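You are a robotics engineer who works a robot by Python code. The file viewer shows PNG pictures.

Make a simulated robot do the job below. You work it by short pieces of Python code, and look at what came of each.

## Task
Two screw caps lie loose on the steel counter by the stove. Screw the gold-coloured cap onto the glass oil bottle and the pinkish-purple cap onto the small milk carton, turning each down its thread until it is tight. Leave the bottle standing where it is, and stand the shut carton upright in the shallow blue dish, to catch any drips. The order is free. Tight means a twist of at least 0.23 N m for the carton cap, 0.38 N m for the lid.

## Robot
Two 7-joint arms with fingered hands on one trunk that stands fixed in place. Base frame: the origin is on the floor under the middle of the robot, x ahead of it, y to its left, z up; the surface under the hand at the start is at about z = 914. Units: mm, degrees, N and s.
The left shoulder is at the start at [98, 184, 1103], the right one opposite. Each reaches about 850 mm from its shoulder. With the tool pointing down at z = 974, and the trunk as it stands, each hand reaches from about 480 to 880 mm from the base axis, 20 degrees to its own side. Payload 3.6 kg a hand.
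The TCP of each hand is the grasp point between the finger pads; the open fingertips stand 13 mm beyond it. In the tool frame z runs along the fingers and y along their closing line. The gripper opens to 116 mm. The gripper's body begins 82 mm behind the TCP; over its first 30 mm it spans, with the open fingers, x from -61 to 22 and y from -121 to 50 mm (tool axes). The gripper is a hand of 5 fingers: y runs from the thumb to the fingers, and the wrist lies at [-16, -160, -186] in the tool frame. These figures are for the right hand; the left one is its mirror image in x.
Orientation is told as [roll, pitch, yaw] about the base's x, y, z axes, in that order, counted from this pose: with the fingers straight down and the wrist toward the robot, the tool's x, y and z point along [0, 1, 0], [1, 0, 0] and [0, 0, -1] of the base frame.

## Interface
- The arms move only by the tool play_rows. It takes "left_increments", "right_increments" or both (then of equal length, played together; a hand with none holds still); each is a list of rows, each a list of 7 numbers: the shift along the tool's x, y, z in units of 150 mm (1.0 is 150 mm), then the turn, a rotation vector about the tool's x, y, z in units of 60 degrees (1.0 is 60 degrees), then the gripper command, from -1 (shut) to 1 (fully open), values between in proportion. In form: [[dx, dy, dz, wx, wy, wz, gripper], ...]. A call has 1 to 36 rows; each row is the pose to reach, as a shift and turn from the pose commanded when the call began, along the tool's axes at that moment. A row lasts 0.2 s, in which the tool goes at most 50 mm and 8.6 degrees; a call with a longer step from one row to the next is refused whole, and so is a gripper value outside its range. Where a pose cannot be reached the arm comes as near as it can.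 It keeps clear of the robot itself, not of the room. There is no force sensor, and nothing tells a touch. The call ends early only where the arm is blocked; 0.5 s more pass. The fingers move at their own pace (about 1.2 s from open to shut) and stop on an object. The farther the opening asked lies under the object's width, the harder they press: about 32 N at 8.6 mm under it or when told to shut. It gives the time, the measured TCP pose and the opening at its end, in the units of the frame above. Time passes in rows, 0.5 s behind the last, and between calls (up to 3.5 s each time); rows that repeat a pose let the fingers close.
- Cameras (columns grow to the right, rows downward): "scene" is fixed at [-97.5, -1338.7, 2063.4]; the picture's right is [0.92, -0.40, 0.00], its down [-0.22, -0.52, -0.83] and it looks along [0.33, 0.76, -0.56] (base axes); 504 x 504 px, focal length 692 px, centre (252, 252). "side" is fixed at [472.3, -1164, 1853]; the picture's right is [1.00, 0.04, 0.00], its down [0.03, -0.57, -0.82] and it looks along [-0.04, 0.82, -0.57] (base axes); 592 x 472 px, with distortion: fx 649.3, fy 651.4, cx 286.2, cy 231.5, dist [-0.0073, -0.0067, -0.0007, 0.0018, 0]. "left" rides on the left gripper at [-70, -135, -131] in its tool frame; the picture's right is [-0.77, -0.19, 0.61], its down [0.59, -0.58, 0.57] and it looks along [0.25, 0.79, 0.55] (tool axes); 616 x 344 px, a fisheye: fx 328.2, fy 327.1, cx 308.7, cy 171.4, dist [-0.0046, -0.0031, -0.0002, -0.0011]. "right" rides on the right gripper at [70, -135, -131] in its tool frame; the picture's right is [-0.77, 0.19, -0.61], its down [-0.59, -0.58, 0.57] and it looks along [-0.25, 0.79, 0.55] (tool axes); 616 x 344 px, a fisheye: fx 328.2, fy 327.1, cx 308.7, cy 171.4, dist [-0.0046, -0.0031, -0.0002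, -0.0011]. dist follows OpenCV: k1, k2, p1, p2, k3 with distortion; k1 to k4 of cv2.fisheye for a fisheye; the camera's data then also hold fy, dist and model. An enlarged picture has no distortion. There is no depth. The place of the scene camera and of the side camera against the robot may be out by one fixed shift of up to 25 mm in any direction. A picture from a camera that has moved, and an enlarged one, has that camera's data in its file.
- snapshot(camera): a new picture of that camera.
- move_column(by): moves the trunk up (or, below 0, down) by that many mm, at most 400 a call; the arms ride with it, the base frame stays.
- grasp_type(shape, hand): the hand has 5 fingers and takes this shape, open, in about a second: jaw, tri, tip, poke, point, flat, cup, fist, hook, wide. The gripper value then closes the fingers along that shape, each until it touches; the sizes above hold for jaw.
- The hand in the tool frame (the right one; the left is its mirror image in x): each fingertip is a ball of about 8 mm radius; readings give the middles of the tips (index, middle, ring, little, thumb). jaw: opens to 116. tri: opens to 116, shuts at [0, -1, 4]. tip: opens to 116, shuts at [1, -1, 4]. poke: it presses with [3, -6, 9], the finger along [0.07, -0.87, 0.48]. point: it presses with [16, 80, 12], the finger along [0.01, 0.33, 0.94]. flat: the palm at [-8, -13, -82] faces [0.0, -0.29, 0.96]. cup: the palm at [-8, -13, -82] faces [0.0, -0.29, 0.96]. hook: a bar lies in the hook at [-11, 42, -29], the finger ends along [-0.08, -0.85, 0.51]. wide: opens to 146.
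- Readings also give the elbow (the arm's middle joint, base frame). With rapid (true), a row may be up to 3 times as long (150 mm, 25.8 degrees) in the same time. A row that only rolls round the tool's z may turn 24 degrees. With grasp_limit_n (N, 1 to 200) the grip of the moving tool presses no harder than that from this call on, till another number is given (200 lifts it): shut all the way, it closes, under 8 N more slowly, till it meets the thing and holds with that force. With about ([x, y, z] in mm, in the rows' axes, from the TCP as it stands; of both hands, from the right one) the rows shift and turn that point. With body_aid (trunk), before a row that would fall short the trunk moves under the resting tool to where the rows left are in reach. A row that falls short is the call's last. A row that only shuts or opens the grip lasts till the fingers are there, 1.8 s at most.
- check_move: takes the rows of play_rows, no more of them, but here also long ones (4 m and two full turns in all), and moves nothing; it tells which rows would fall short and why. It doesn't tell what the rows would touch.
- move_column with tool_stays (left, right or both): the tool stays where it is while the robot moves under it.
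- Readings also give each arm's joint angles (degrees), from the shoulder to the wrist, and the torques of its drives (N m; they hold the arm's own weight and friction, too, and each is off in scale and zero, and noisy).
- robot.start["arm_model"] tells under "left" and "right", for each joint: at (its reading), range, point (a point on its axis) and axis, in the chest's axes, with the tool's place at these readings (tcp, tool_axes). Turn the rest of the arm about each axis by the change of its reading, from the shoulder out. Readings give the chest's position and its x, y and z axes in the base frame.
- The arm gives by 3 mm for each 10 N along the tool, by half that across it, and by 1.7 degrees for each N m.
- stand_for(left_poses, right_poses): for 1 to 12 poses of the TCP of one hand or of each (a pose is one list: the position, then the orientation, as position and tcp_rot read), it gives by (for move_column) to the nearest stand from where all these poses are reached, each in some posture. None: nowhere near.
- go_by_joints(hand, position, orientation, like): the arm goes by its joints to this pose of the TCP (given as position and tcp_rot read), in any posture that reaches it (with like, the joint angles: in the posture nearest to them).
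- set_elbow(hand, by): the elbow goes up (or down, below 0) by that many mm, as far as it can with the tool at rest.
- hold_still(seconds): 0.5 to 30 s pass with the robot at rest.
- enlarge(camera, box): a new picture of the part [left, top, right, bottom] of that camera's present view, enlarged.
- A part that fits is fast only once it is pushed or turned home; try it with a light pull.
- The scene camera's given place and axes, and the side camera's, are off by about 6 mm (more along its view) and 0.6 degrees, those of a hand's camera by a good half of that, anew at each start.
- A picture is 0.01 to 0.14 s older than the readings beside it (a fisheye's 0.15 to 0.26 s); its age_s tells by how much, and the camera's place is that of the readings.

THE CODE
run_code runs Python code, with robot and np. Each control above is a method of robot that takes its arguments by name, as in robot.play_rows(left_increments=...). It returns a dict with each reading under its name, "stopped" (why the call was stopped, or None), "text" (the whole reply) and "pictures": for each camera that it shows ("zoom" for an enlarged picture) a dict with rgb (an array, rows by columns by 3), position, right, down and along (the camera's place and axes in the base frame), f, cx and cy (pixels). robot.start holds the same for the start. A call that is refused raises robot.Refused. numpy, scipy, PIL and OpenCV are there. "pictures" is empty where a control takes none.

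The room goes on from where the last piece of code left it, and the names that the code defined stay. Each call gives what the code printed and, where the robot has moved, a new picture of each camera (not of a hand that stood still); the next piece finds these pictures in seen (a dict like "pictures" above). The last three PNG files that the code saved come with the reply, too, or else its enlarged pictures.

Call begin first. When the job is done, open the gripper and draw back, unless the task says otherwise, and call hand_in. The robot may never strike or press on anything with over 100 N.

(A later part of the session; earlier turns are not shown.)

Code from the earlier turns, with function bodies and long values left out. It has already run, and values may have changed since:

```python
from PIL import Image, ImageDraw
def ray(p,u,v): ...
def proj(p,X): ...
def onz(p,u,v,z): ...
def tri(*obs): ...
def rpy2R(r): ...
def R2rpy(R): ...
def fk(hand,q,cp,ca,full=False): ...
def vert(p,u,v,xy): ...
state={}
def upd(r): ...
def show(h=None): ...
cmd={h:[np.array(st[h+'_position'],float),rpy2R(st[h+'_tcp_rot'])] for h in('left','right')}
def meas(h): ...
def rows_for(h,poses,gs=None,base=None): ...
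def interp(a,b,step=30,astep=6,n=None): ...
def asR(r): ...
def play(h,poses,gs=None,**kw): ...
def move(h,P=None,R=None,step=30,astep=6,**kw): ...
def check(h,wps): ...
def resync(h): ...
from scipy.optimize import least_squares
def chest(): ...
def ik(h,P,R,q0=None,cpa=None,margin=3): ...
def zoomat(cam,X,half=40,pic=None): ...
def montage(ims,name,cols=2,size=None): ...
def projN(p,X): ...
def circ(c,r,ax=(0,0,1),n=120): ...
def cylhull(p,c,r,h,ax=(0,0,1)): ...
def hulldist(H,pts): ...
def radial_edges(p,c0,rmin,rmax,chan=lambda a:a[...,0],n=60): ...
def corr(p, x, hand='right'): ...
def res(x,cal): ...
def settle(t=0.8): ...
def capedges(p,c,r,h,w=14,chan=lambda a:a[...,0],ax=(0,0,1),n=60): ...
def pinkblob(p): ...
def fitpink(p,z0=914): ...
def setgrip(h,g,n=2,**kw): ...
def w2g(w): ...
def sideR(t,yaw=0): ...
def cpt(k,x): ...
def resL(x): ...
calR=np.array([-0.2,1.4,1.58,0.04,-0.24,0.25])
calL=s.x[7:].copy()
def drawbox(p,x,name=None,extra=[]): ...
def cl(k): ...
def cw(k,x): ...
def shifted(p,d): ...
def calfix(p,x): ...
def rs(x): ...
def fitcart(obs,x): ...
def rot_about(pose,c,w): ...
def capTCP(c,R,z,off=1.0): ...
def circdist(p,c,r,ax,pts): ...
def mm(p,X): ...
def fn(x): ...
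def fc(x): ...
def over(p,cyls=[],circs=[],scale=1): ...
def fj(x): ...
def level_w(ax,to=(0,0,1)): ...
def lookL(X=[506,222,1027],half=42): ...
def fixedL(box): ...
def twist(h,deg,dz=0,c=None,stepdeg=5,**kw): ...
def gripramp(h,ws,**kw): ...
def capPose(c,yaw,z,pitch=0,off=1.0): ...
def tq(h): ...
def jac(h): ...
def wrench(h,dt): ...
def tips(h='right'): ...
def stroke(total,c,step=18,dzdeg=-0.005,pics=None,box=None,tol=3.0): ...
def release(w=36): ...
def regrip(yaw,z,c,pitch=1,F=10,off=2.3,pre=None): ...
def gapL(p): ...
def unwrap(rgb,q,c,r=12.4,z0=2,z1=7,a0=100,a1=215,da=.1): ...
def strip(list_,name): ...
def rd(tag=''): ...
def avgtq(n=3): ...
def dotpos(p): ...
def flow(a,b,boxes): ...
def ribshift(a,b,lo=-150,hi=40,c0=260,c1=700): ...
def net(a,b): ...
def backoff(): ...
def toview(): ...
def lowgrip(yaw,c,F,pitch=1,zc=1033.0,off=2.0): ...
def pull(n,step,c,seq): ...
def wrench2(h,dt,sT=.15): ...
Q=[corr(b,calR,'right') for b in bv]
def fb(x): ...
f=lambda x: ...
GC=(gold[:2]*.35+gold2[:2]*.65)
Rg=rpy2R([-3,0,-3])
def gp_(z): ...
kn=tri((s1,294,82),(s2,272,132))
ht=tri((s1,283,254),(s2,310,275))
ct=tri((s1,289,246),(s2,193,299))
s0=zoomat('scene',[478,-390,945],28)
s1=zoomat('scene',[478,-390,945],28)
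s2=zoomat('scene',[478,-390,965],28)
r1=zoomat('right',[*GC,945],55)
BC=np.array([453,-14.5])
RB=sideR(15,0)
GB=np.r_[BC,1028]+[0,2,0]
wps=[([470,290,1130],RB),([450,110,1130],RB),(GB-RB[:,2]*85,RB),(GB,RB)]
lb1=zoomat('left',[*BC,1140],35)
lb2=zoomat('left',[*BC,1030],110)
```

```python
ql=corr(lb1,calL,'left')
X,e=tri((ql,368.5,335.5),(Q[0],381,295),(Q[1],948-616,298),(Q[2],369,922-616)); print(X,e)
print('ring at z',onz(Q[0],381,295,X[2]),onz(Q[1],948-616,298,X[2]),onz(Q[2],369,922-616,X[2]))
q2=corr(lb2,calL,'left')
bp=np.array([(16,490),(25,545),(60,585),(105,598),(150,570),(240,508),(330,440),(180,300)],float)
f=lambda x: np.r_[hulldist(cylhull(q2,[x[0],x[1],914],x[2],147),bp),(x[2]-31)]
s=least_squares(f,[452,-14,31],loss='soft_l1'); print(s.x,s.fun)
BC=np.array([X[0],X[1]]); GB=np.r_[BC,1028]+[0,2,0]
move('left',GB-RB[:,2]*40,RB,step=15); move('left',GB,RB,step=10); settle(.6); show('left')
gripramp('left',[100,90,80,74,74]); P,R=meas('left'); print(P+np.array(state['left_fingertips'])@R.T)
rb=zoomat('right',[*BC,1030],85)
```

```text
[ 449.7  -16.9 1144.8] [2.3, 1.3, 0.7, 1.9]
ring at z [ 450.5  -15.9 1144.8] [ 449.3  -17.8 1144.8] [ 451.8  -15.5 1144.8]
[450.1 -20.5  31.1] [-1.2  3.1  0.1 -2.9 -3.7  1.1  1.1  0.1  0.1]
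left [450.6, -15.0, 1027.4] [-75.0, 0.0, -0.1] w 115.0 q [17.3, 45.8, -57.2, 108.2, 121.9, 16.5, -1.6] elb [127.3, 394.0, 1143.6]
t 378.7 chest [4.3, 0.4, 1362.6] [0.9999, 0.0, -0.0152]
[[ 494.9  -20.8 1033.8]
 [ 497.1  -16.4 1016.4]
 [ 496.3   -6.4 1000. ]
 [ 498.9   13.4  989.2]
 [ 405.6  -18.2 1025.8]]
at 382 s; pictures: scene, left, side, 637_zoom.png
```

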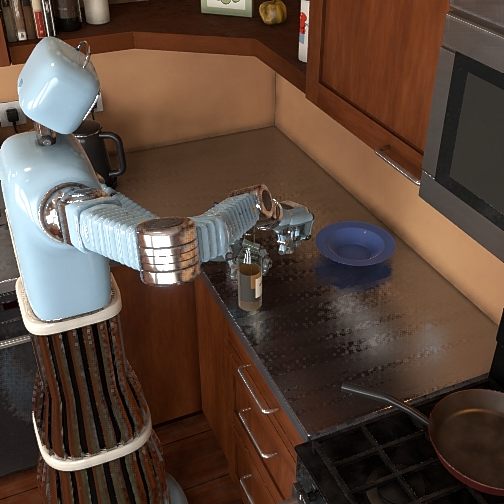

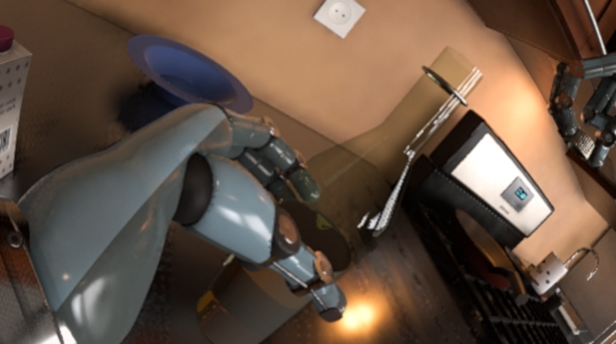

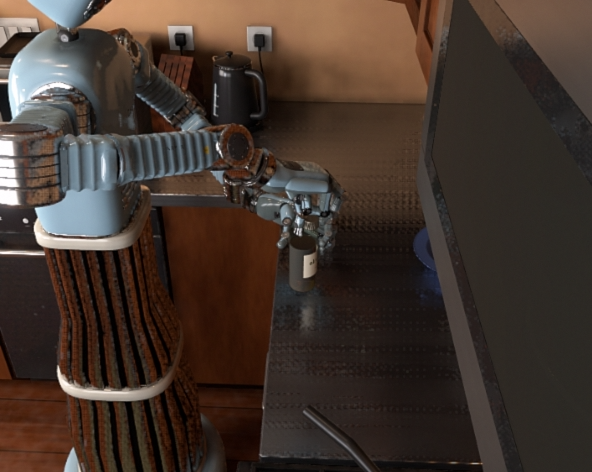

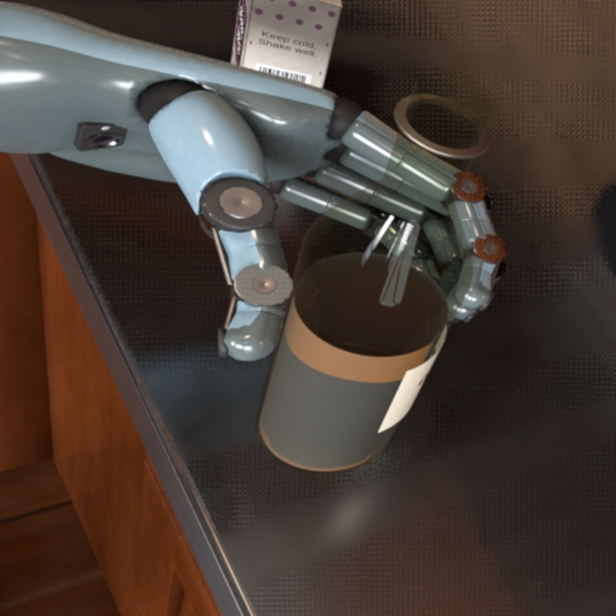

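```python
BOXB=[405,30,495,120]
def snapR(box):
    z=robot.enlarge(camera='right',box=box)['pictures']['zoom']; z['tool']={h:meas(h) for h in('left','right')}; return z
u,v=proj(seen['right'] if 'right' in seen else robot.snapshot(camera='right')['pictures']['right'],[*BC,1030]); BOXRB=[int(max(0,u-85)),int(v-85),int(u+85),int(v+85)]
n0=fixedL(BOXB); rb0=snapR(BOXRB); sd0=robot.enlarge(camera='scene',box=[215,230,295,320])['pictures']['zoom']
gripramp('left',[70,67,65,63,61,59,57,55,53,50,47,0,0],grasp_limit_n=26); settle(); show('left'); P,R=meas('left'); print(P+np.array(state['left_fingertips'])@R.T,tq('left'))
n1=fixedL(BOXB); rb1=snapR(BOXRB)
montage([n0['rgb'],n1['rgb'],rb0['rgb'],rb1['rgb']],'m.png')
```

```text
left [451.2, -14.0, 1027.2] [-75.0, -0.2, -0.1] w 62.9 q [17.0, 45.7, -56.9, 108.1, 121.4, 16.3, -1.5] elb [125.8, 393.0, 1144.0]
t 385.6 chest [4.4, 0.4, 1362.6] [0.9999, 0.0, -0.0152]
[[ 490.9  -20.9 1033.9]
 [ 489.9  -16.3 1016.5]
 [ 489.5   -6.9 1000.8]
 [ 488.8   13.2  990.7]
 [ 415.2  -19.2 1024.8]] [10.2  3.5  5.3  3.9 -0.7  0.6 -0.1]
at 386 s; pictures: scene, left, side, m.png
```

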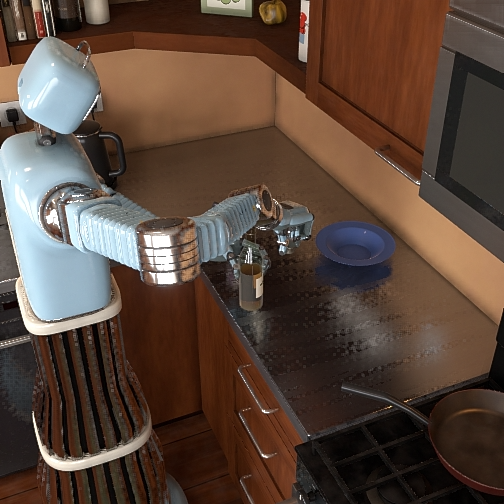

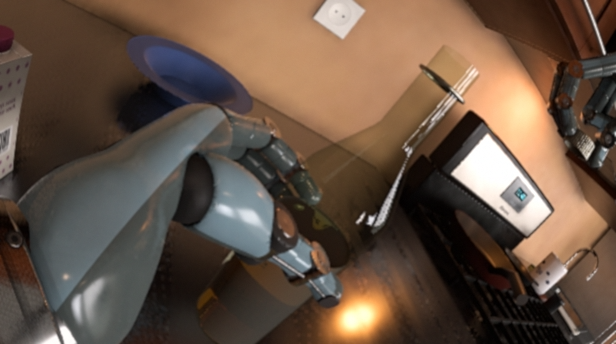

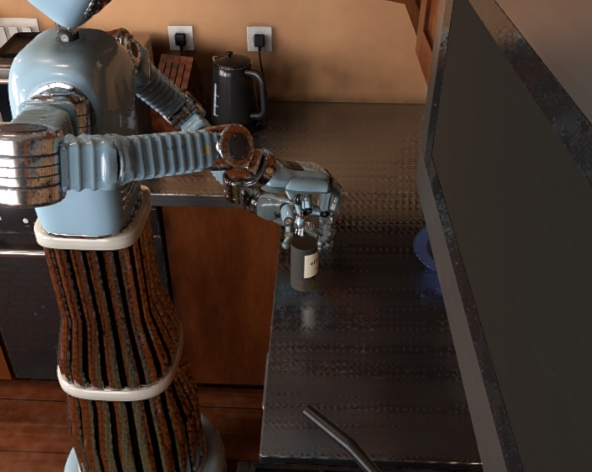

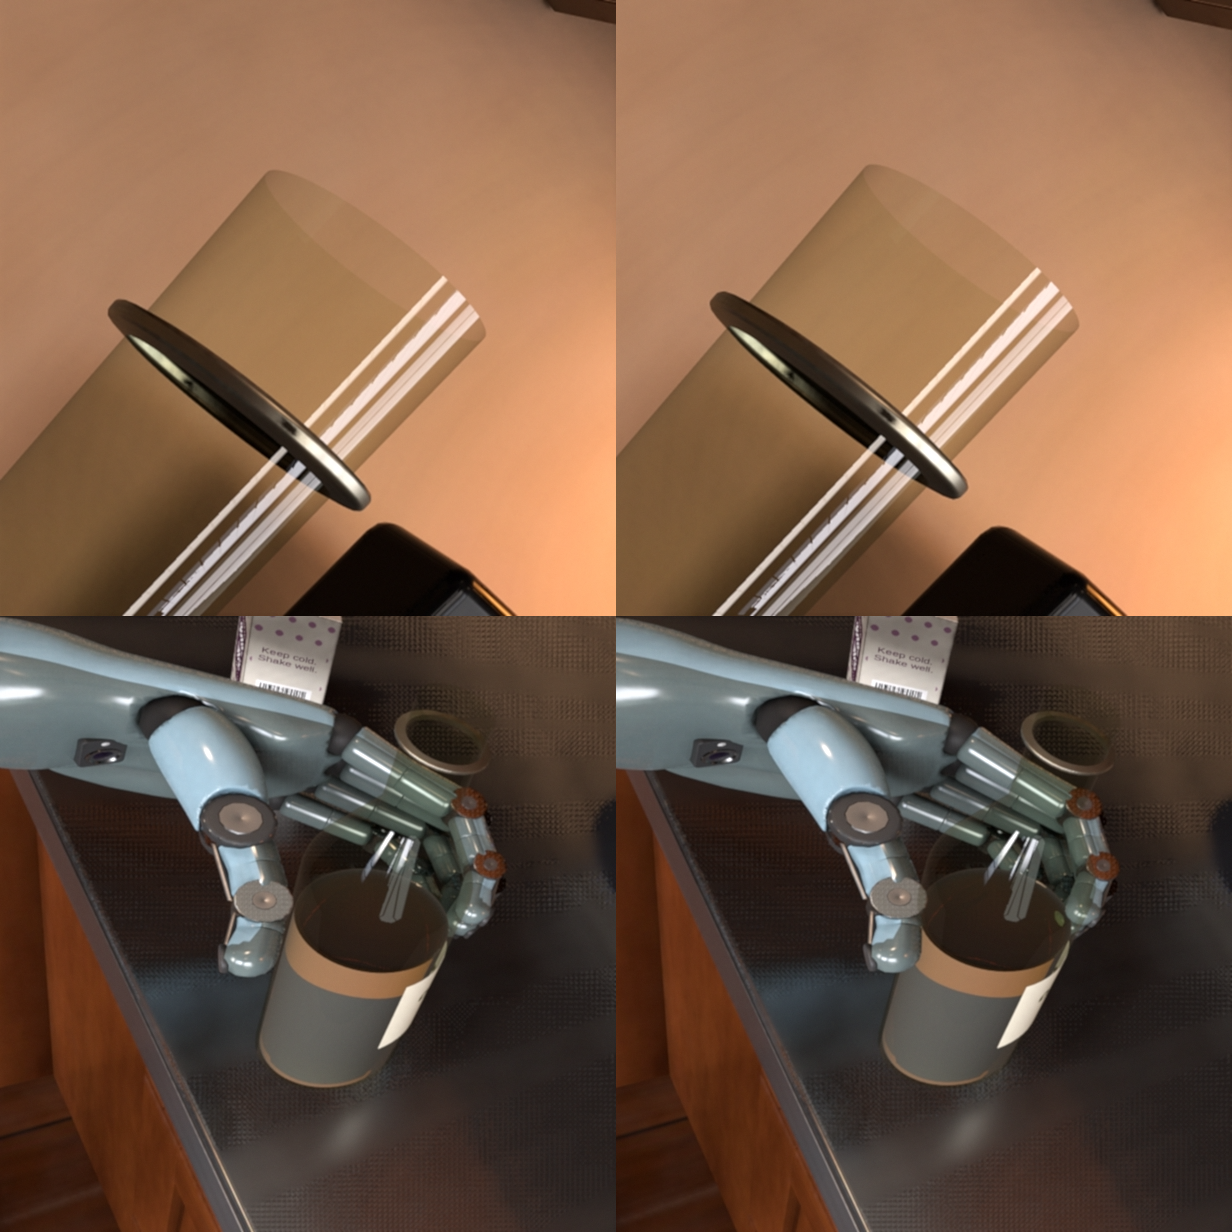

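```python
Rb=rpy2R([-3,0,80]); print(check('right',[([455,-100,1225],[-3,0,60]),([453,-17,1225],Rb),([453,-17,1165],Rb),([453,-17,1165],[-3,0,10])]))
move('right',[455,-100,1228],[-3,0,60],step=20); move('right',[453,-17,1228],Rb,step=20); move('right',[453,-17,1195],Rb,step=10); settle(); show('right'); rd()
BOXB2=[415,0,525,110]
lc=fixedL(BOXB2); rc1=zoomat('right',[453,-17,1165],60)
Image.fromarray(lc['rgb']).resize((1232,1232),Image.BICUBIC).save('l.png'); Image.fromarray(np.clip(rc1['rgb']*1.5,0,255).astype(np.uint8)).resize((1232,1232),Image.BICUBIC).save('r.png')
```

```text
every row is in reach
right fingertips at the last pose, as now bent (base frame): [[469.0, -7.0, 1161.0], [473.0, -24.0, 1162.0], [432.0, -45.0, 1232.0], [431.0, -57.0, 1239.0], [433.0, -23.0, 1161.0]]
right [452.8, -18.9, 1194.8] [-2.9, -0.2, 79.7] w 23.6 q [85.3, 68.9, -82.4, 111.7, 120.1, -34.8, -35.4] elb [261.3, -406.9, 1431.4]
t 390.8 chest [4.5, 1.0, 1364.0] [0.9999, 0.0, -0.015]
 yaw 79.7 w 23.6 y [ 19.   19.9 -20.2] x [ 9.  -9.9  0.3] z [4.2 5.  3.9] dP [-0.2 -1.9 -0.2] 
   tR [12.99, 5.08, 8.58, -1.43, 0.48, 0.9, -0.09] tL [9.99, 3.32, 5.74, 3.74, -0.7, 0.61, -0.1]
at 391 s; pictures: scene, right, side, l.png, r.png
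```

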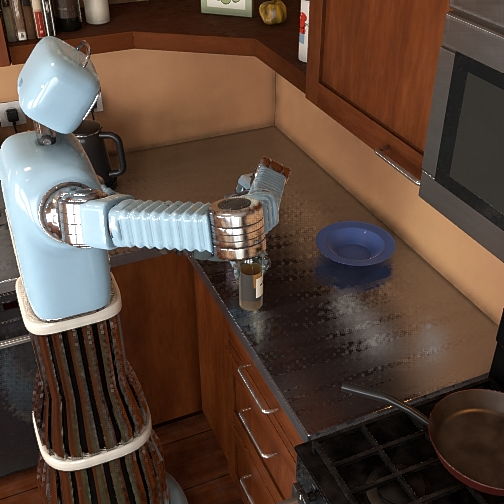

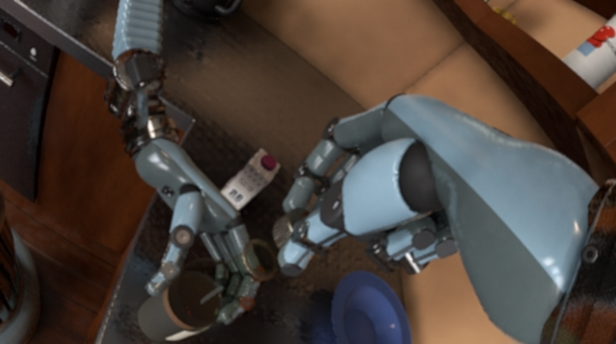

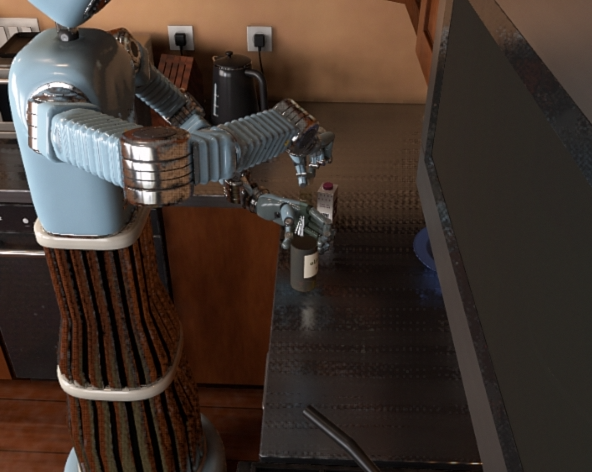

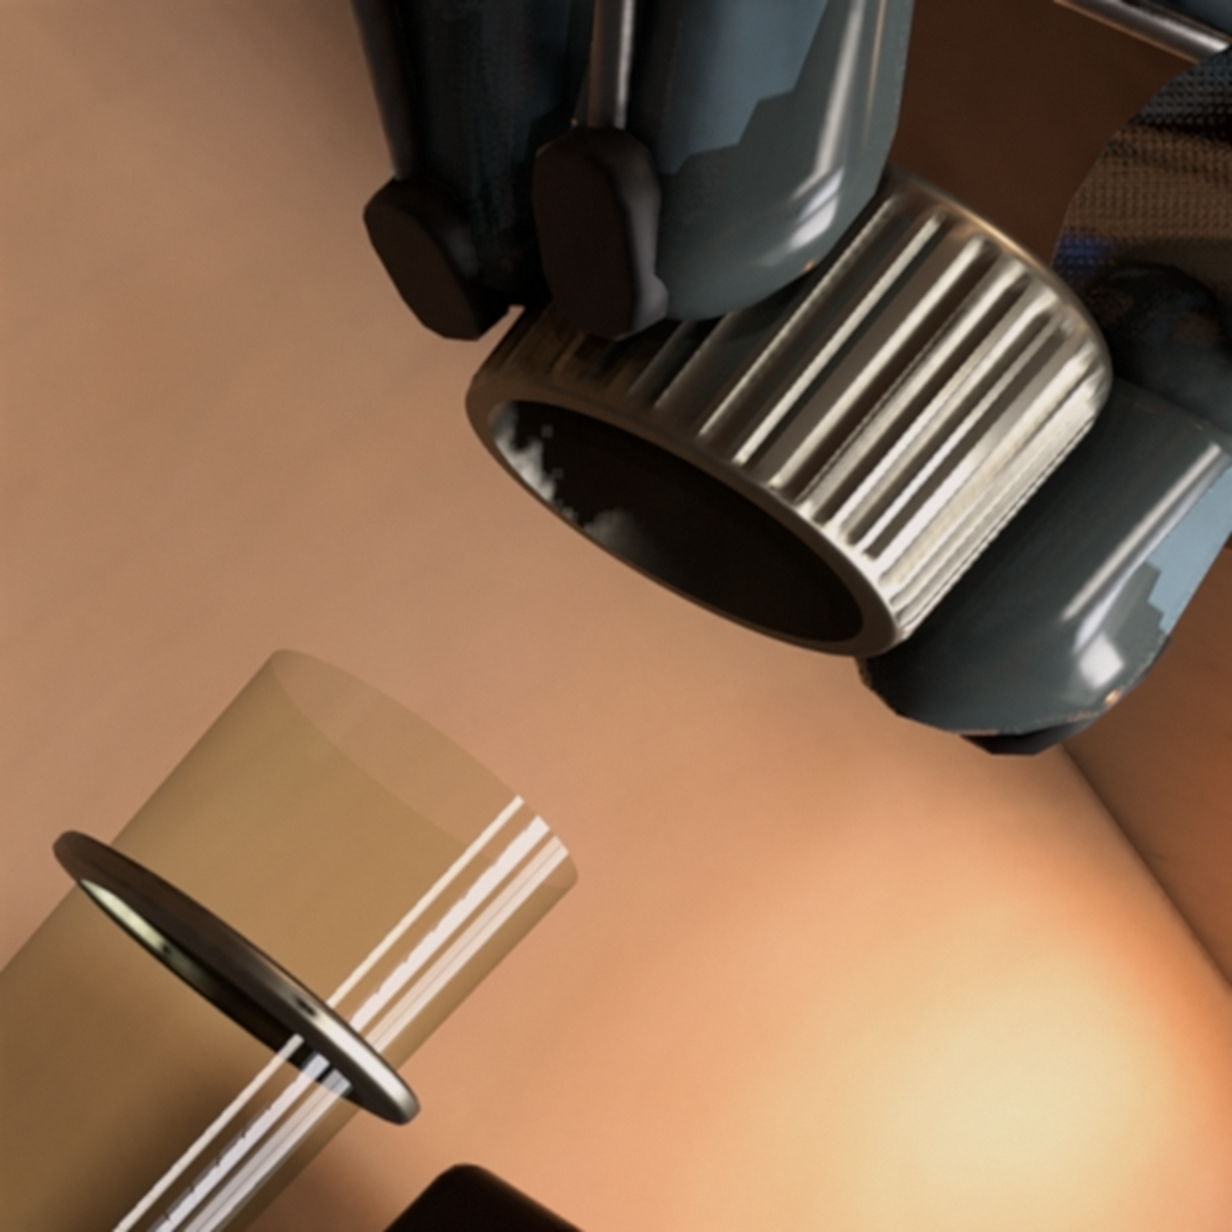

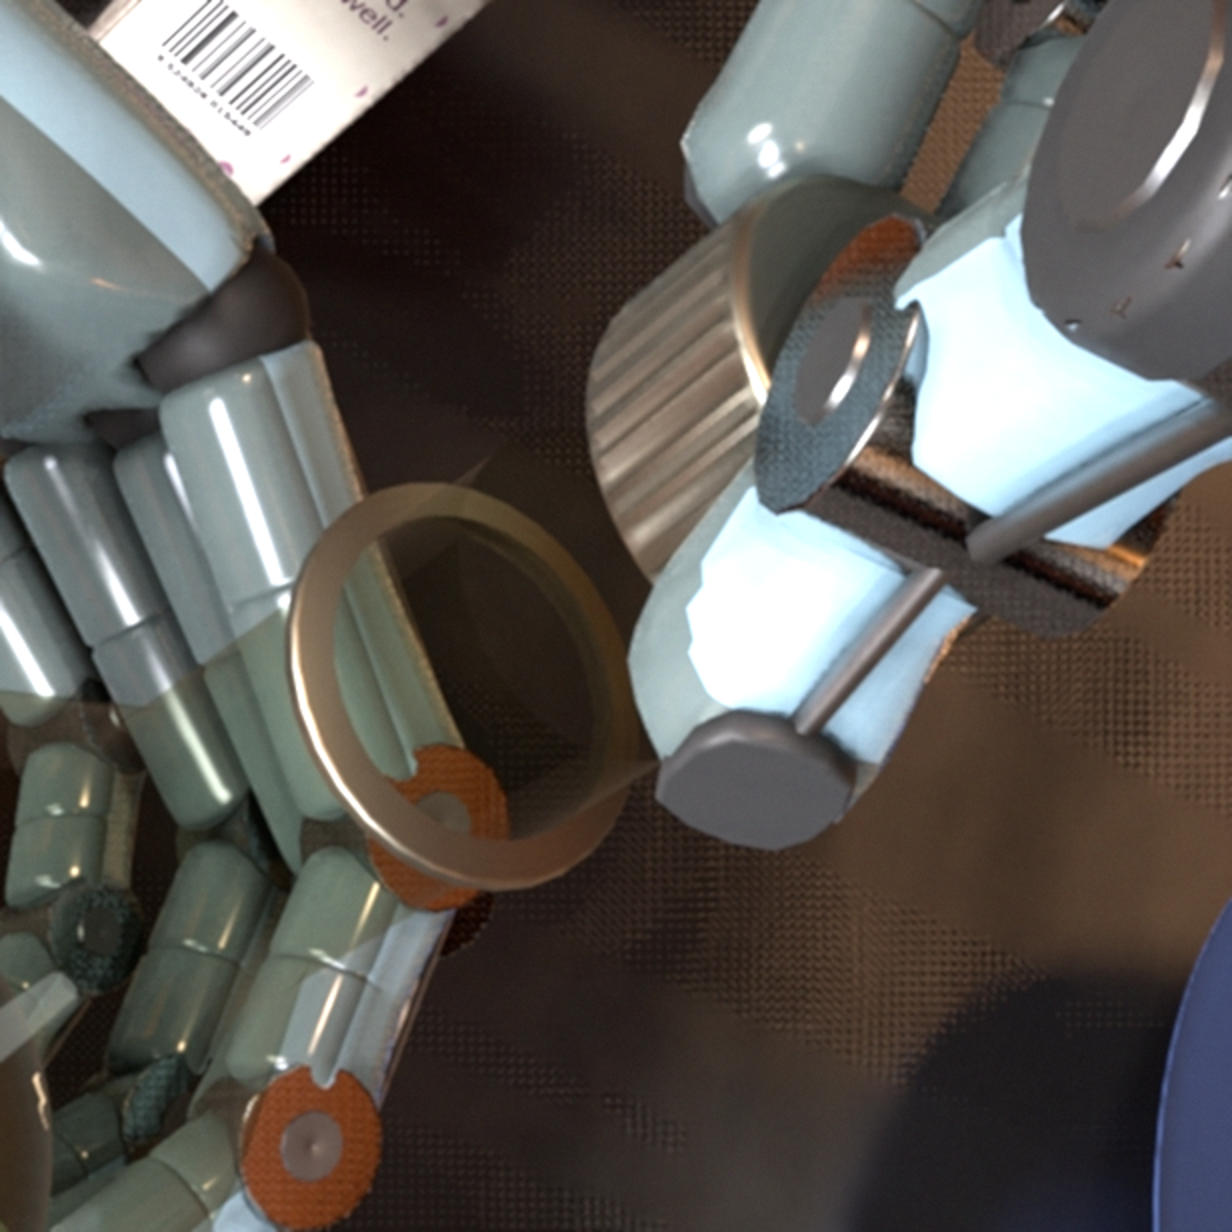

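```python
qL=corr(lc,calL,'left'); qR=corr(rc1,calR,'right'); A_=lambda l:np.array(l,float)/2
D=dict(ringL=A_([(52,852),(60,835),(75,830),(110,845),(200,903),(300,985),(380,1055),(418,1103),(415,1118),(400,1124),(345,1098),(250,1035),(150,950),(80,885)]),
neckL=A_([(272,655),(285,649),(330,662),(400,702),(470,752),(540,818),(577,870),(572,885),(200,740),(120,835),(480,982),(400,1060)]),
capL=A_([(466,405),(480,440),(530,492),(600,547),(700,604),(790,643),(860,657),(895,648),(905,635),(1000,530),(1100,415),(1112,375),(1090,318),(1050,268),(980,213),(905,172),(475,375),(520,312)]),
inL=A_([(492,425),(515,401),(560,405),(650,441),(750,502),(830,570),(860,620),(850,638),(820,640),(740,612),(650,565),(560,505)]),
ringR=A_([(287,650),(300,575),(345,510),(400,484),(450,484),(520,515),(590,590),(630,680),(640,740),(615,820),(560,875),(500,892),(430,868),(360,818),(310,740)]),
capR=A_([(586,400),(597,345),(625,303),(700,240),(760,195),(815,175),(860,180),(905,198),(595,470),(620,535),(650,580)]))
def hull2(p,c,r,h,ax):
    from scipy.spatial import ConvexHull
    ax=np.array(ax,float);ax/=np.linalg.norm(ax); return ConvexHull(projN(p,np.r_[circ(c,r,ax),circ(np.array(c)+ax*h,r,ax)]))
def fg(x):
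    n=x[:3]; rr,rn,hn=x[3:6]; c=x[6:9]; ax=(x[9],x[10],1); rc,hc,ri=x[11:14]; q2=shifted(qR,x[14:17]); an=np.array([x[17],x[18],1]); m=mm(qL,n); mr=mm(qR,n)
    o=[hulldist(hull2(qL,n-an*.8,rr,1.6,an),D['ringL'])*m,hulldist(hull2(q2,n-an*.8,rr,1.6,an),D['ringR'])*mr,hulldist(hull2(qL,n-an*5,rn,hn+5,an),D['neckL'])*m,
       hulldist(cylhull(qL,c,rc,hc,ax),D['capL'])*m,hulldist(cylhull(q2,c,rc,hc,ax),D['capR'])*mr,circdist(qL,c,ri,ax,D['inL'])*m,
       [(rc-15.2)*.3,(n[0]-453)*.05,(rr-15.4)*.2],x[14:17]*.05,x[17:19]*15]
    return np.concatenate(o)
s=least_squares(fg,[453,-17,1145,15.4,12.6,16,453,-18,1180,.01,.05,15.2,16,13,.1,.1,.1,.001,.001]); xg=s.x
def rep(x): print('ring',np.round(x[:6],2).tolist(),'cap',np.round(x[6:14],3).tolist(),'shift',x[14:17],'necktilt',np.degrees(x[17:]),'rms',round(s.fun.std(),3),'offset',x[6:9]-x[:3]-[0,0,x[5]])
rep(xg); P,R=meas('right'); print('cap in tool',R.T@(xg[6:9]-xg[14:17]-P))
montage([over(q,[(xg[6:9],xg[11],xg[12],(xg[9],xg[10],1))],[(xg[:3],xg[3]),(xg[:3]+[0,0,xg[5]],xg[4])]) for q in(qL,shifted(qR,xg[14:17]))],'m.png')
```

```text
ring [451.61, -17.38, 1143.55, 15.19, 12.31, 16.8] cap [451.279, -18.475, 1179.385, -0.004, 0.088, 15.361, 15.638, 13.075] shift [-2.3 -1.2 -0.1] necktilt [0.7 0. ] rms 0.173 offset [-0.3 -1.1 19. ]
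cap in tool [ 0.3  1.7 15.3]
at 391 s; pictures: m.png
```

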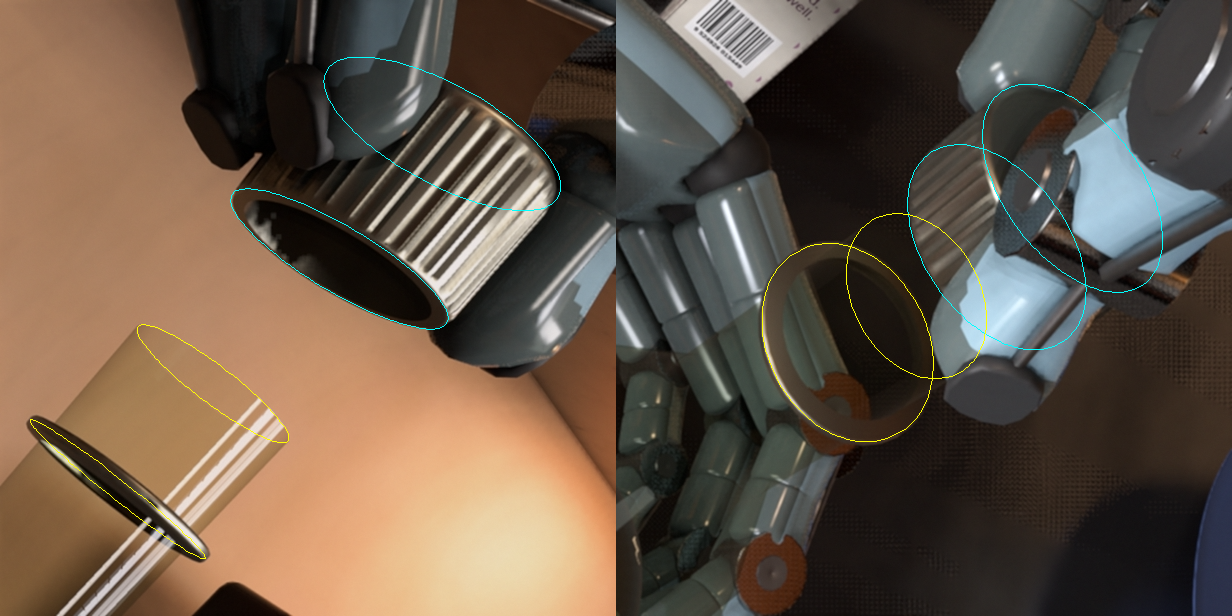

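```python
w=level_w((xg[9],xg[10],1),(0.006,0,1)); cb=xg[6:9]-xg[14:17]
P,R=rot_about(cmd['right'],cb,w); P=P+(xg[:3]+[0.15,0,xg[5]+3.5]-xg[6:9]); print(P,R2rpy(R))
move('right',P+[0,0,8],R,step=4,astep=2); move('right',P,R,step=3); settle(); rd(); show('right')
BOXB=[410,15,505,110]
lc=fixedL(BOXB); rc1=zoomat('right',[453,-17,1160],52)
Image.fromarray(lc['rgb']).resize((1232,1232),Image.BICUBIC).save('l.png'); Image.fromarray(np.clip(rc1['rgb']*1.5,0,255).astype(np.uint8)).resize((1232,1232),Image.BICUBIC).save('r.png')
```

```text
[ 453.6  -17.3 1179.4] [-1.5 -4.8 79.9]
 yaw 79.7 w 25.8 y [ 19.   19.9 -20. ] x [  9.  -10.1   0.2] z [4.2 3.2 3.3] dP [-0.1 -1.3  0.1] 
   tR [13.64, 5.98, 8.98, -0.61, 0.67, 0.87, -0.14] tL [10.15, 3.49, 5.26, 3.68, -0.67, 0.61, -0.09]
right [453.5, -18.6, 1179.5] [-1.6, -5.1, 79.7] w 25.8 q [77.7, 69.1, -78.6, 110.9, 124.2, -32.2, -42.9] elb [256.8, -420.5, 1403.4]
t 393.4 chest [4.5, 1.0, 1364.0] [0.9999, 0.0, -0.015]
at 393 s; pictures: scene, right, side, l.png, r.png
```

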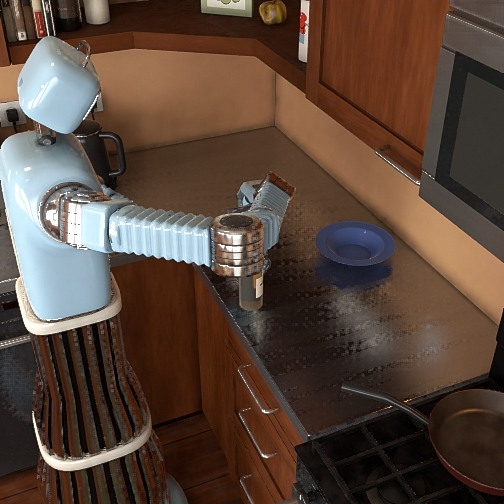

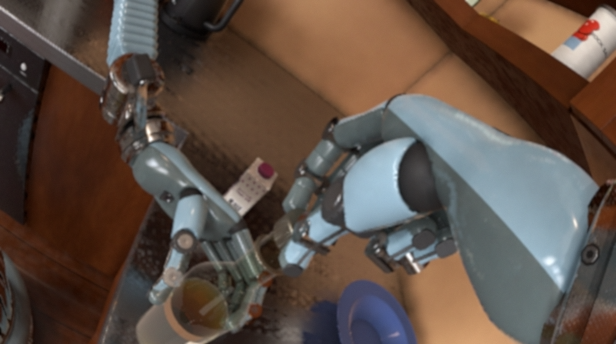

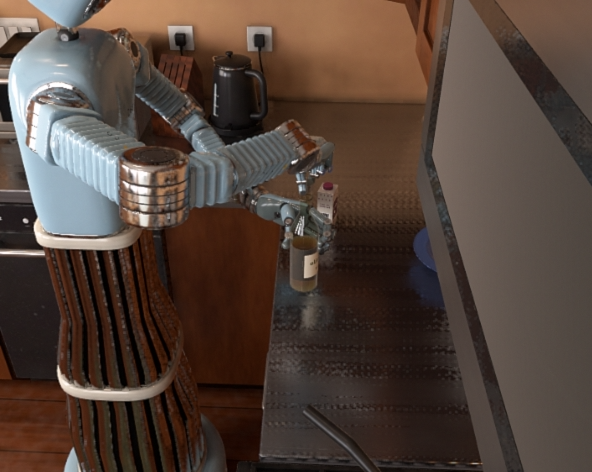

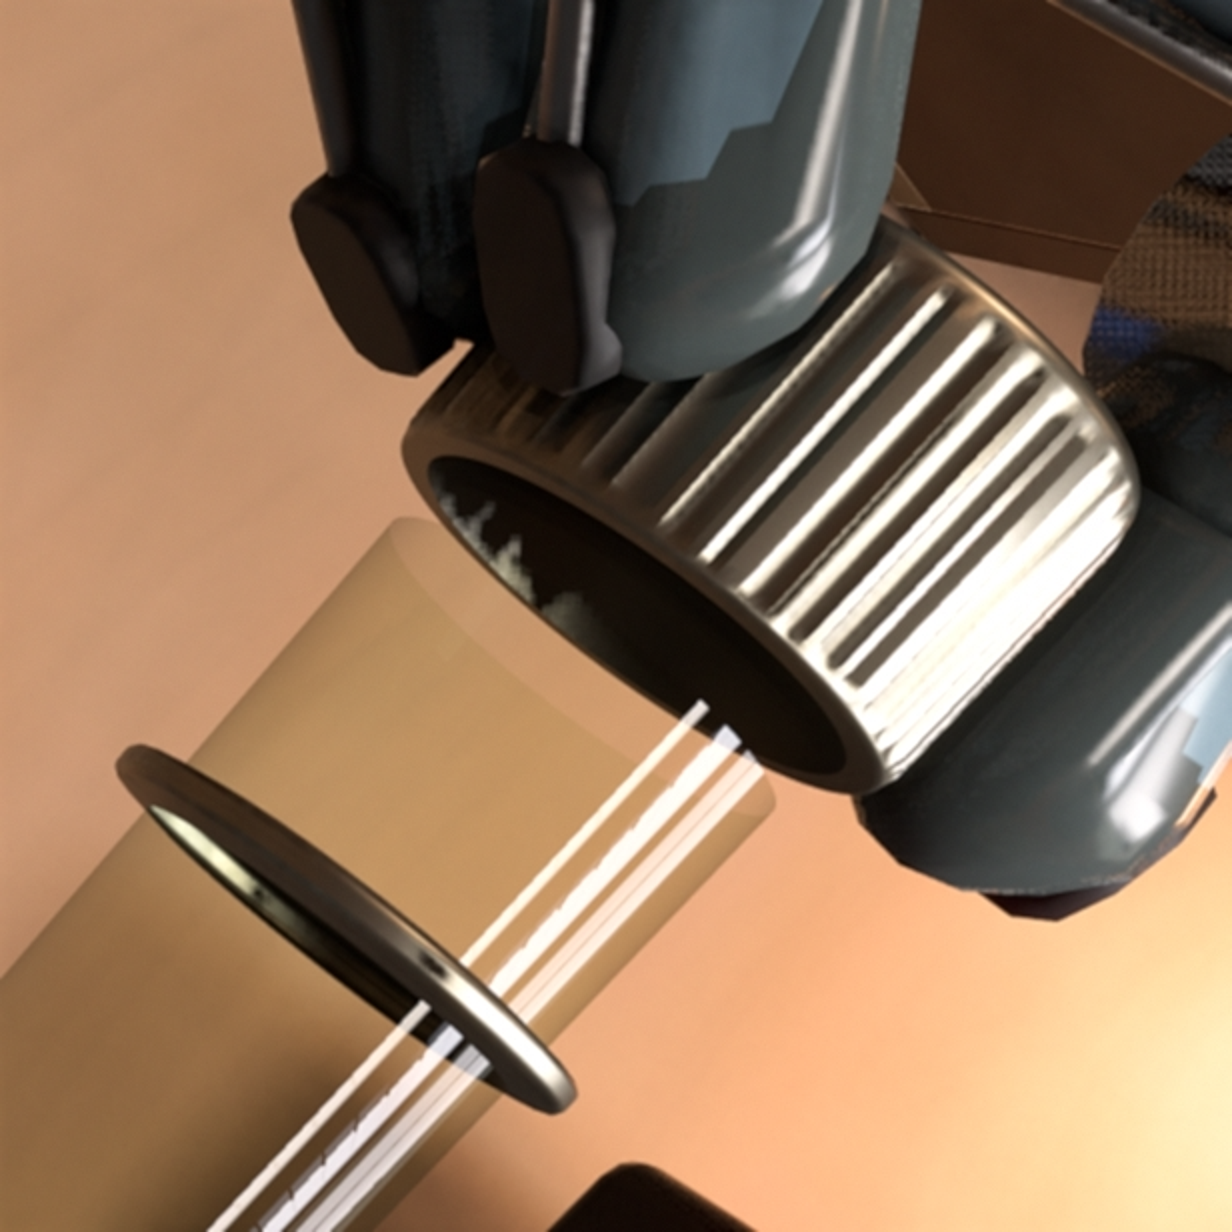

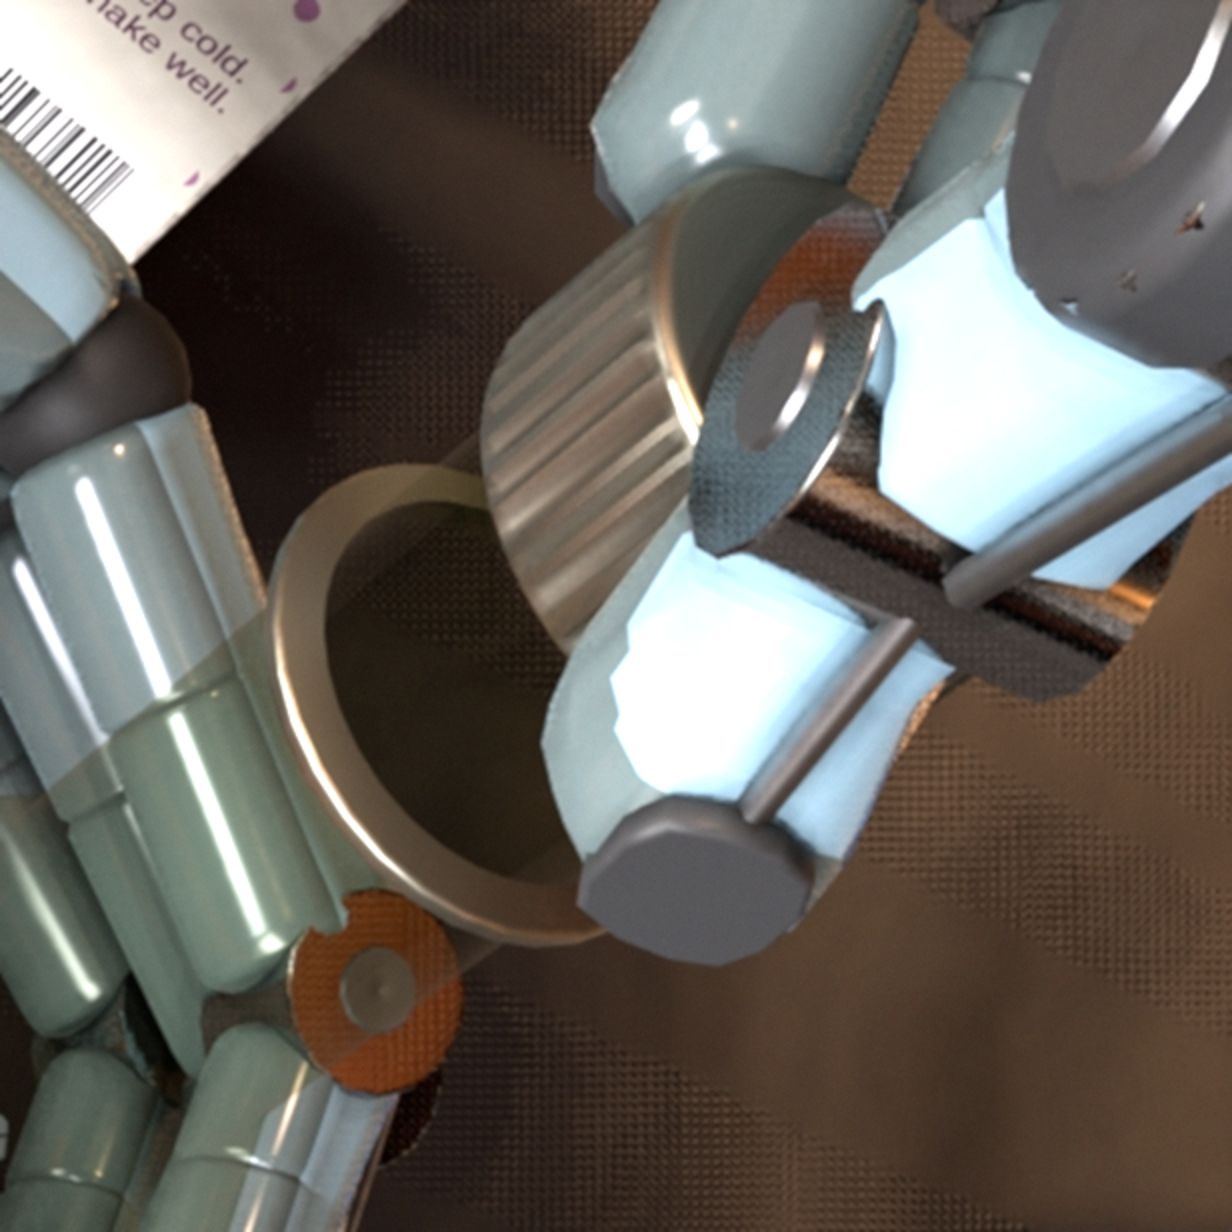

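```python
qL=corr(lc,calL,'left'); qR=corr(rc1,calR,'right')
D=dict(ringL=A_([(116,768),(125,749),(142,744),(190,765),(300,837),(400,912),(500,1000),(565,1070),(577,1098),(556,1114),(490,1084),(380,1005),(250,905),(148,810)]),
neckL=A_([(385,530),(402,517),(435,521),(775,798),(770,815),(300,630),(195,755),(660,928),(555,1040)]),
capL=A_([(402,452),(415,490),(470,555),(550,627),(650,697),(750,757),(820,788),(860,793),(890,780),(1010,655),(1125,535),(1140,492),(1118,430),(1060,353),(980,278),(900,220),(410,425),(465,355)]),
inL=A_([(428,478),(455,457),(510,470),(600,517),(700,588),(790,672),(843,745),(842,772),(800,772),(720,733),(620,668),(520,590)]),
ringR=A_([(268,630),(280,555),(315,500),(365,470),(420,463),(275,700),(310,785),(370,865),(450,925),(530,947),(590,938)]),
capR=A_([(481,440),(490,380),(520,328),(600,257),(680,192),(740,168),(800,172),(850,190),(492,520),(525,595),(562,650)]))
xg1=xg.copy(); xi=xg.copy(); xi[6:11]=[451.6,-17.4,1164,.001,.001]
s=least_squares(lambda x:np.r_[fg(x),(x[3:6]-xg1[3:6])*.5,(x[11:14]-xg1[11:14])*.5],xi); xg=s.x; rep(xg)
montage([over(q,[(xg[6:9],xg[11],xg[12],(xg[9],xg[10],1))],[(xg[:3],xg[3]),(xg[:3]+[0,0,xg[5]],xg[4])]) for q in(qL,shifted(qR,xg[14:17]))],'m.png')
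```

```text
ring [451.32, -17.21, 1143.62, 15.27, 12.36, 16.64] cap [451.218, -17.37, 1163.561, 0.003, 0.008, 15.223, 15.668, 13.211] shift [-3.3 -1.5 -0.6] necktilt [ 0.3 -0.1] rms 0.111 offset [-0.1 -0.2  3.3]
at 393 s; pictures: m.png
```

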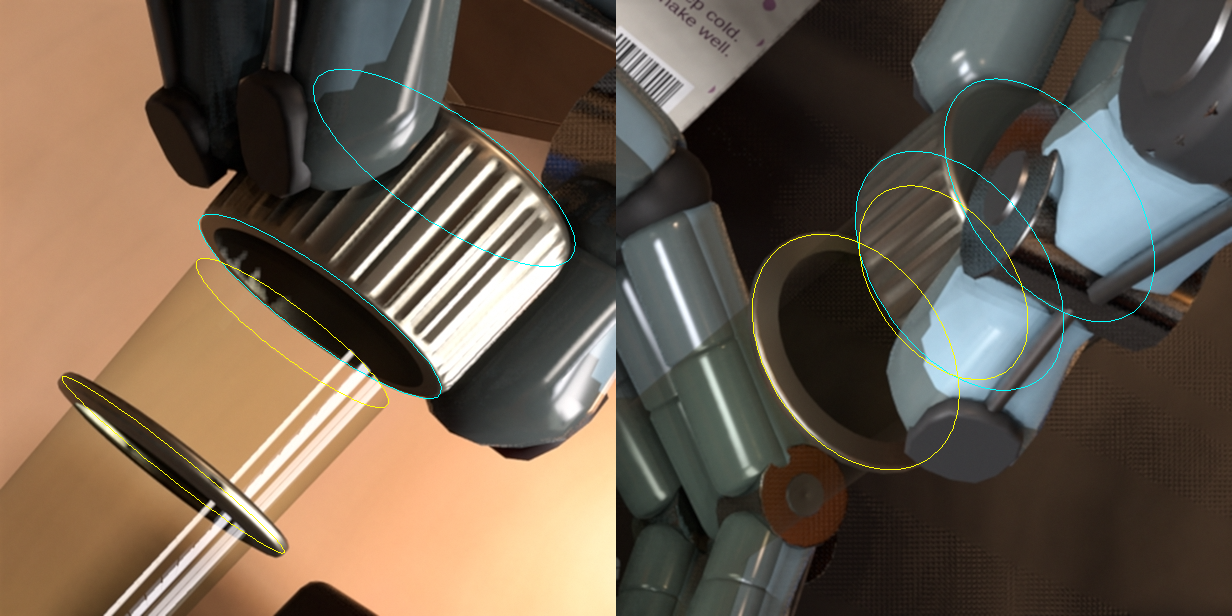

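```python
base=avgtq(2); BOXB=[405,25,500,120]; ims=[]
for dz in(-3,-3,-3,-2,-1.5,-1.5,-1.5,-1.5):
    move('right',cmd['right'][0]+[0,0,dz],step=1.5); settle(.5); w=wrench2('right',(tq('right'))-base[0])[0]
    print(round(cmd['right'][0][2],1),meas('right')[0]-cmd['right'][0],w,tips()[:,1]); ims.append(fixedL(BOXB)['rgb'])
    if w[2]<-3.5: break
montage(ims[-4:],'m.png')
```

```text
1176.4 [-0.6 -1.9 -0.8] [-0.17, -0.99, 0.47, 0.0, 0.01, -0.11] [ 19.   19.9 -20. ]
1173.4 [-1.5 -2.1 -0.7] [0.12, -0.31, 0.55, -0.06, 0.02, -0.01] [ 19.   19.6 -20.6]
1170.4 [-0.7 -3.7  0.8] [0.6, 0.36, -0.25, -0.04, 0.05, -0.08] [ 19.   19.6 -19.9]
1168.4 [-0.1 -3.1  0.1] [-0.34, -0.19, 0.2, -0.04, -0.02, -0.12] [ 19.   19.6 -19.9]
1166.9 [-0.4 -2.2 -0.8] [0.1, -0.67, 0.72, -0.04, 0.02, -0.09] [ 18.6  19.6 -19.9]
1165.4 [-0.8 -2.5  2. ] [0.23, -0.02, -2.62, -0.01, -0.02, -0.11] [ 18.6  19.6 -19.9]
1163.9 [-0.6 -2.2  3.2] [0.67, -0.47, -3.85, -0.02, -0.02, -0.07] [ 18.6  19.6 -19.9]
at 402 s; pictures: scene, right, side, m.png
```

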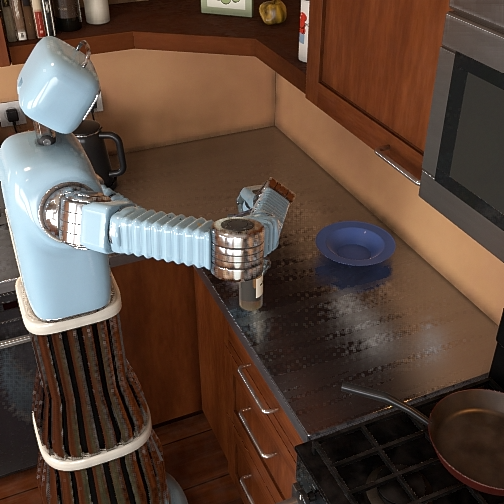

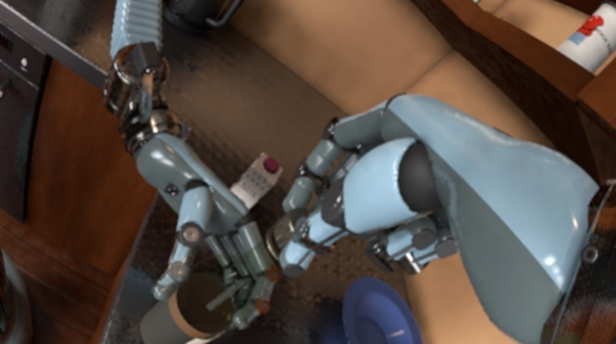

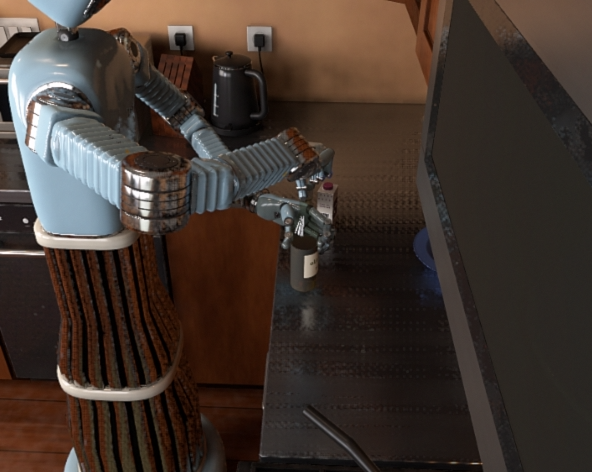

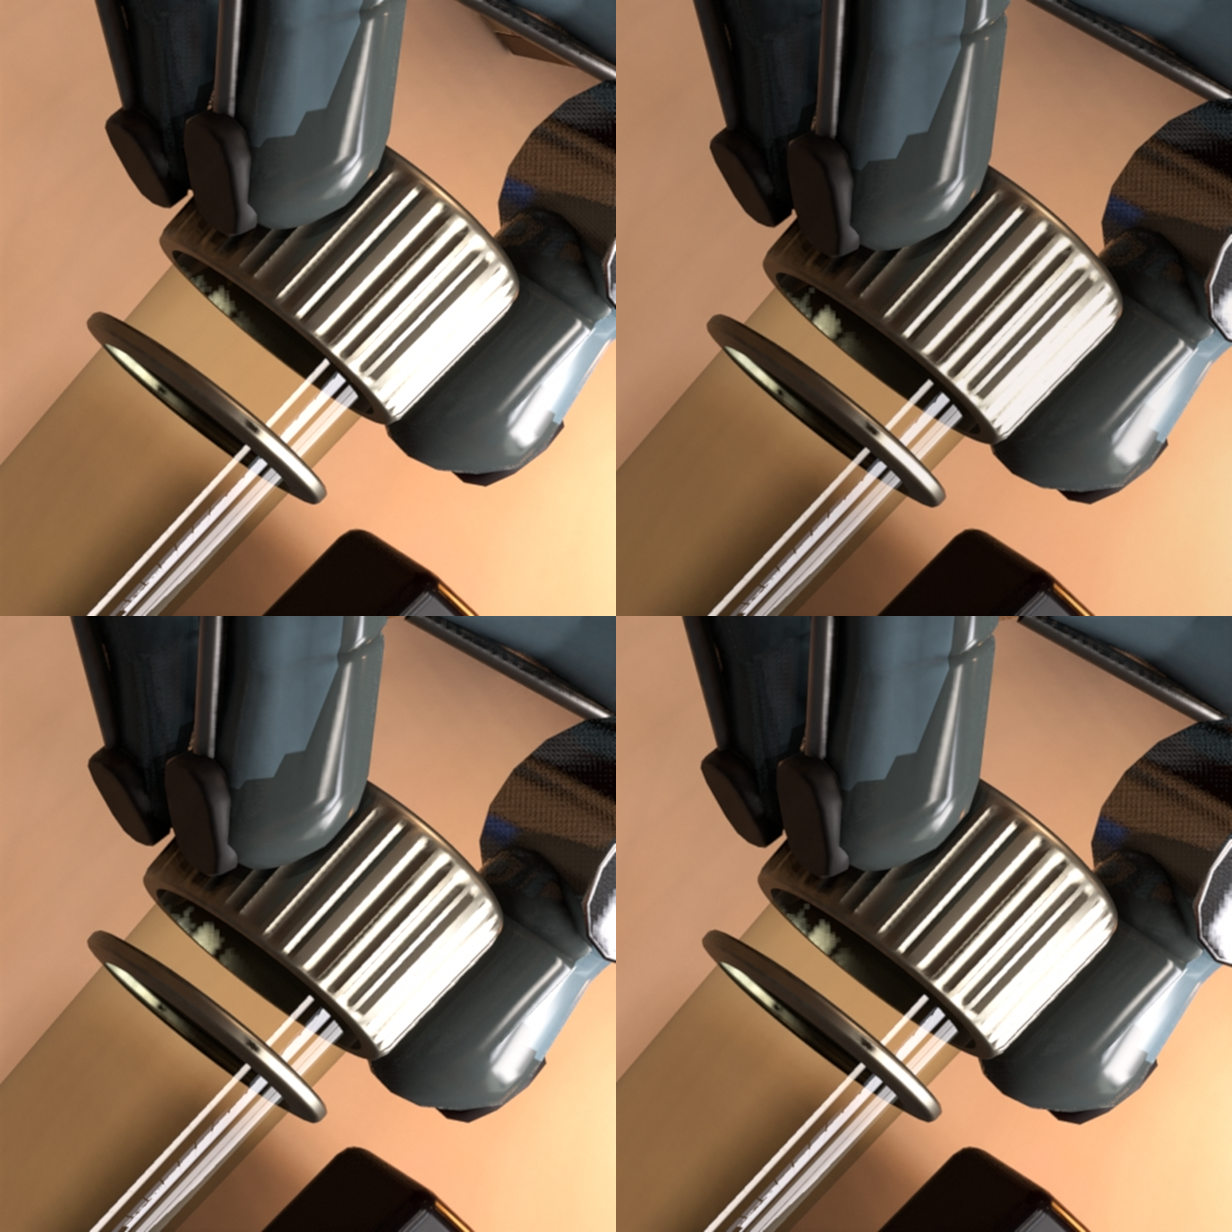

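```python
move('right',cmd['right'][0]+[0,0,0.7])
BAX=(cmd['right'][0]+cmd['right'][1]@[0.2,1.3,15.3])[:2]; print(BAX)
ims=[fixedL(BOXB)['rgb']]
stroke(70,BAX,step=23.4,dzdeg=-0.008,pics=ims,box=BOXB); show('right')
montage(ims,'m.png')
```

```text
[454.3 -14.8]
23.4 w 24.3 tips [ 18.6  19.6 -19.9] [10.  -8.9  0.3] dP [ 0.3 -2.3  2.2] lag [0.5 0.1 0.2] tR [10.2  5.1  6.9 -0.4 -0.3  0.4 -0.2] tL [ 9.9  3.   5.2  3.6 -0.7  0.5 -0.1]
46.8 w 24.3 tips [ 18.6  19.6 -19.9] [10.  -8.9  0.3] dP [ 0.9 -2.6  2.1] lag [ 0.2 -0.1 -0.3] tR [10.7  4.8  6.3 -0.4 -1.1  0.1 -0.1] tL [ 9.7  3.7  4.9  3.7 -0.7  0.5 -0.1]
70.0 w 24.3 tips [ 18.6  19.6 -19.9] [10.  -8.9  0.3] dP [ 0.1 -1.3  1.1] lag [ 0.4 -0.1  0.2] tR [11.9  3.7  6.3 -0.1 -1.  -0.1 -0.2] tL [10.9  3.8  5.5  3.9 -0.6  0.7 -0.1]
right [451.8, -16.3, 1165.2] [-1.2, -5.0, 10.1] w 24.3 q [76.6, 50.6, -75.6, 137.9, 30.0, -90.6, 93.6] elb [312.7, -346.3, 1360.6]
t 408.5 chest [4.9, 1.4, 1359.6] [0.9999, 0.0001, -0.0156]
at 408 s; pictures: scene, right, side, m.png
```

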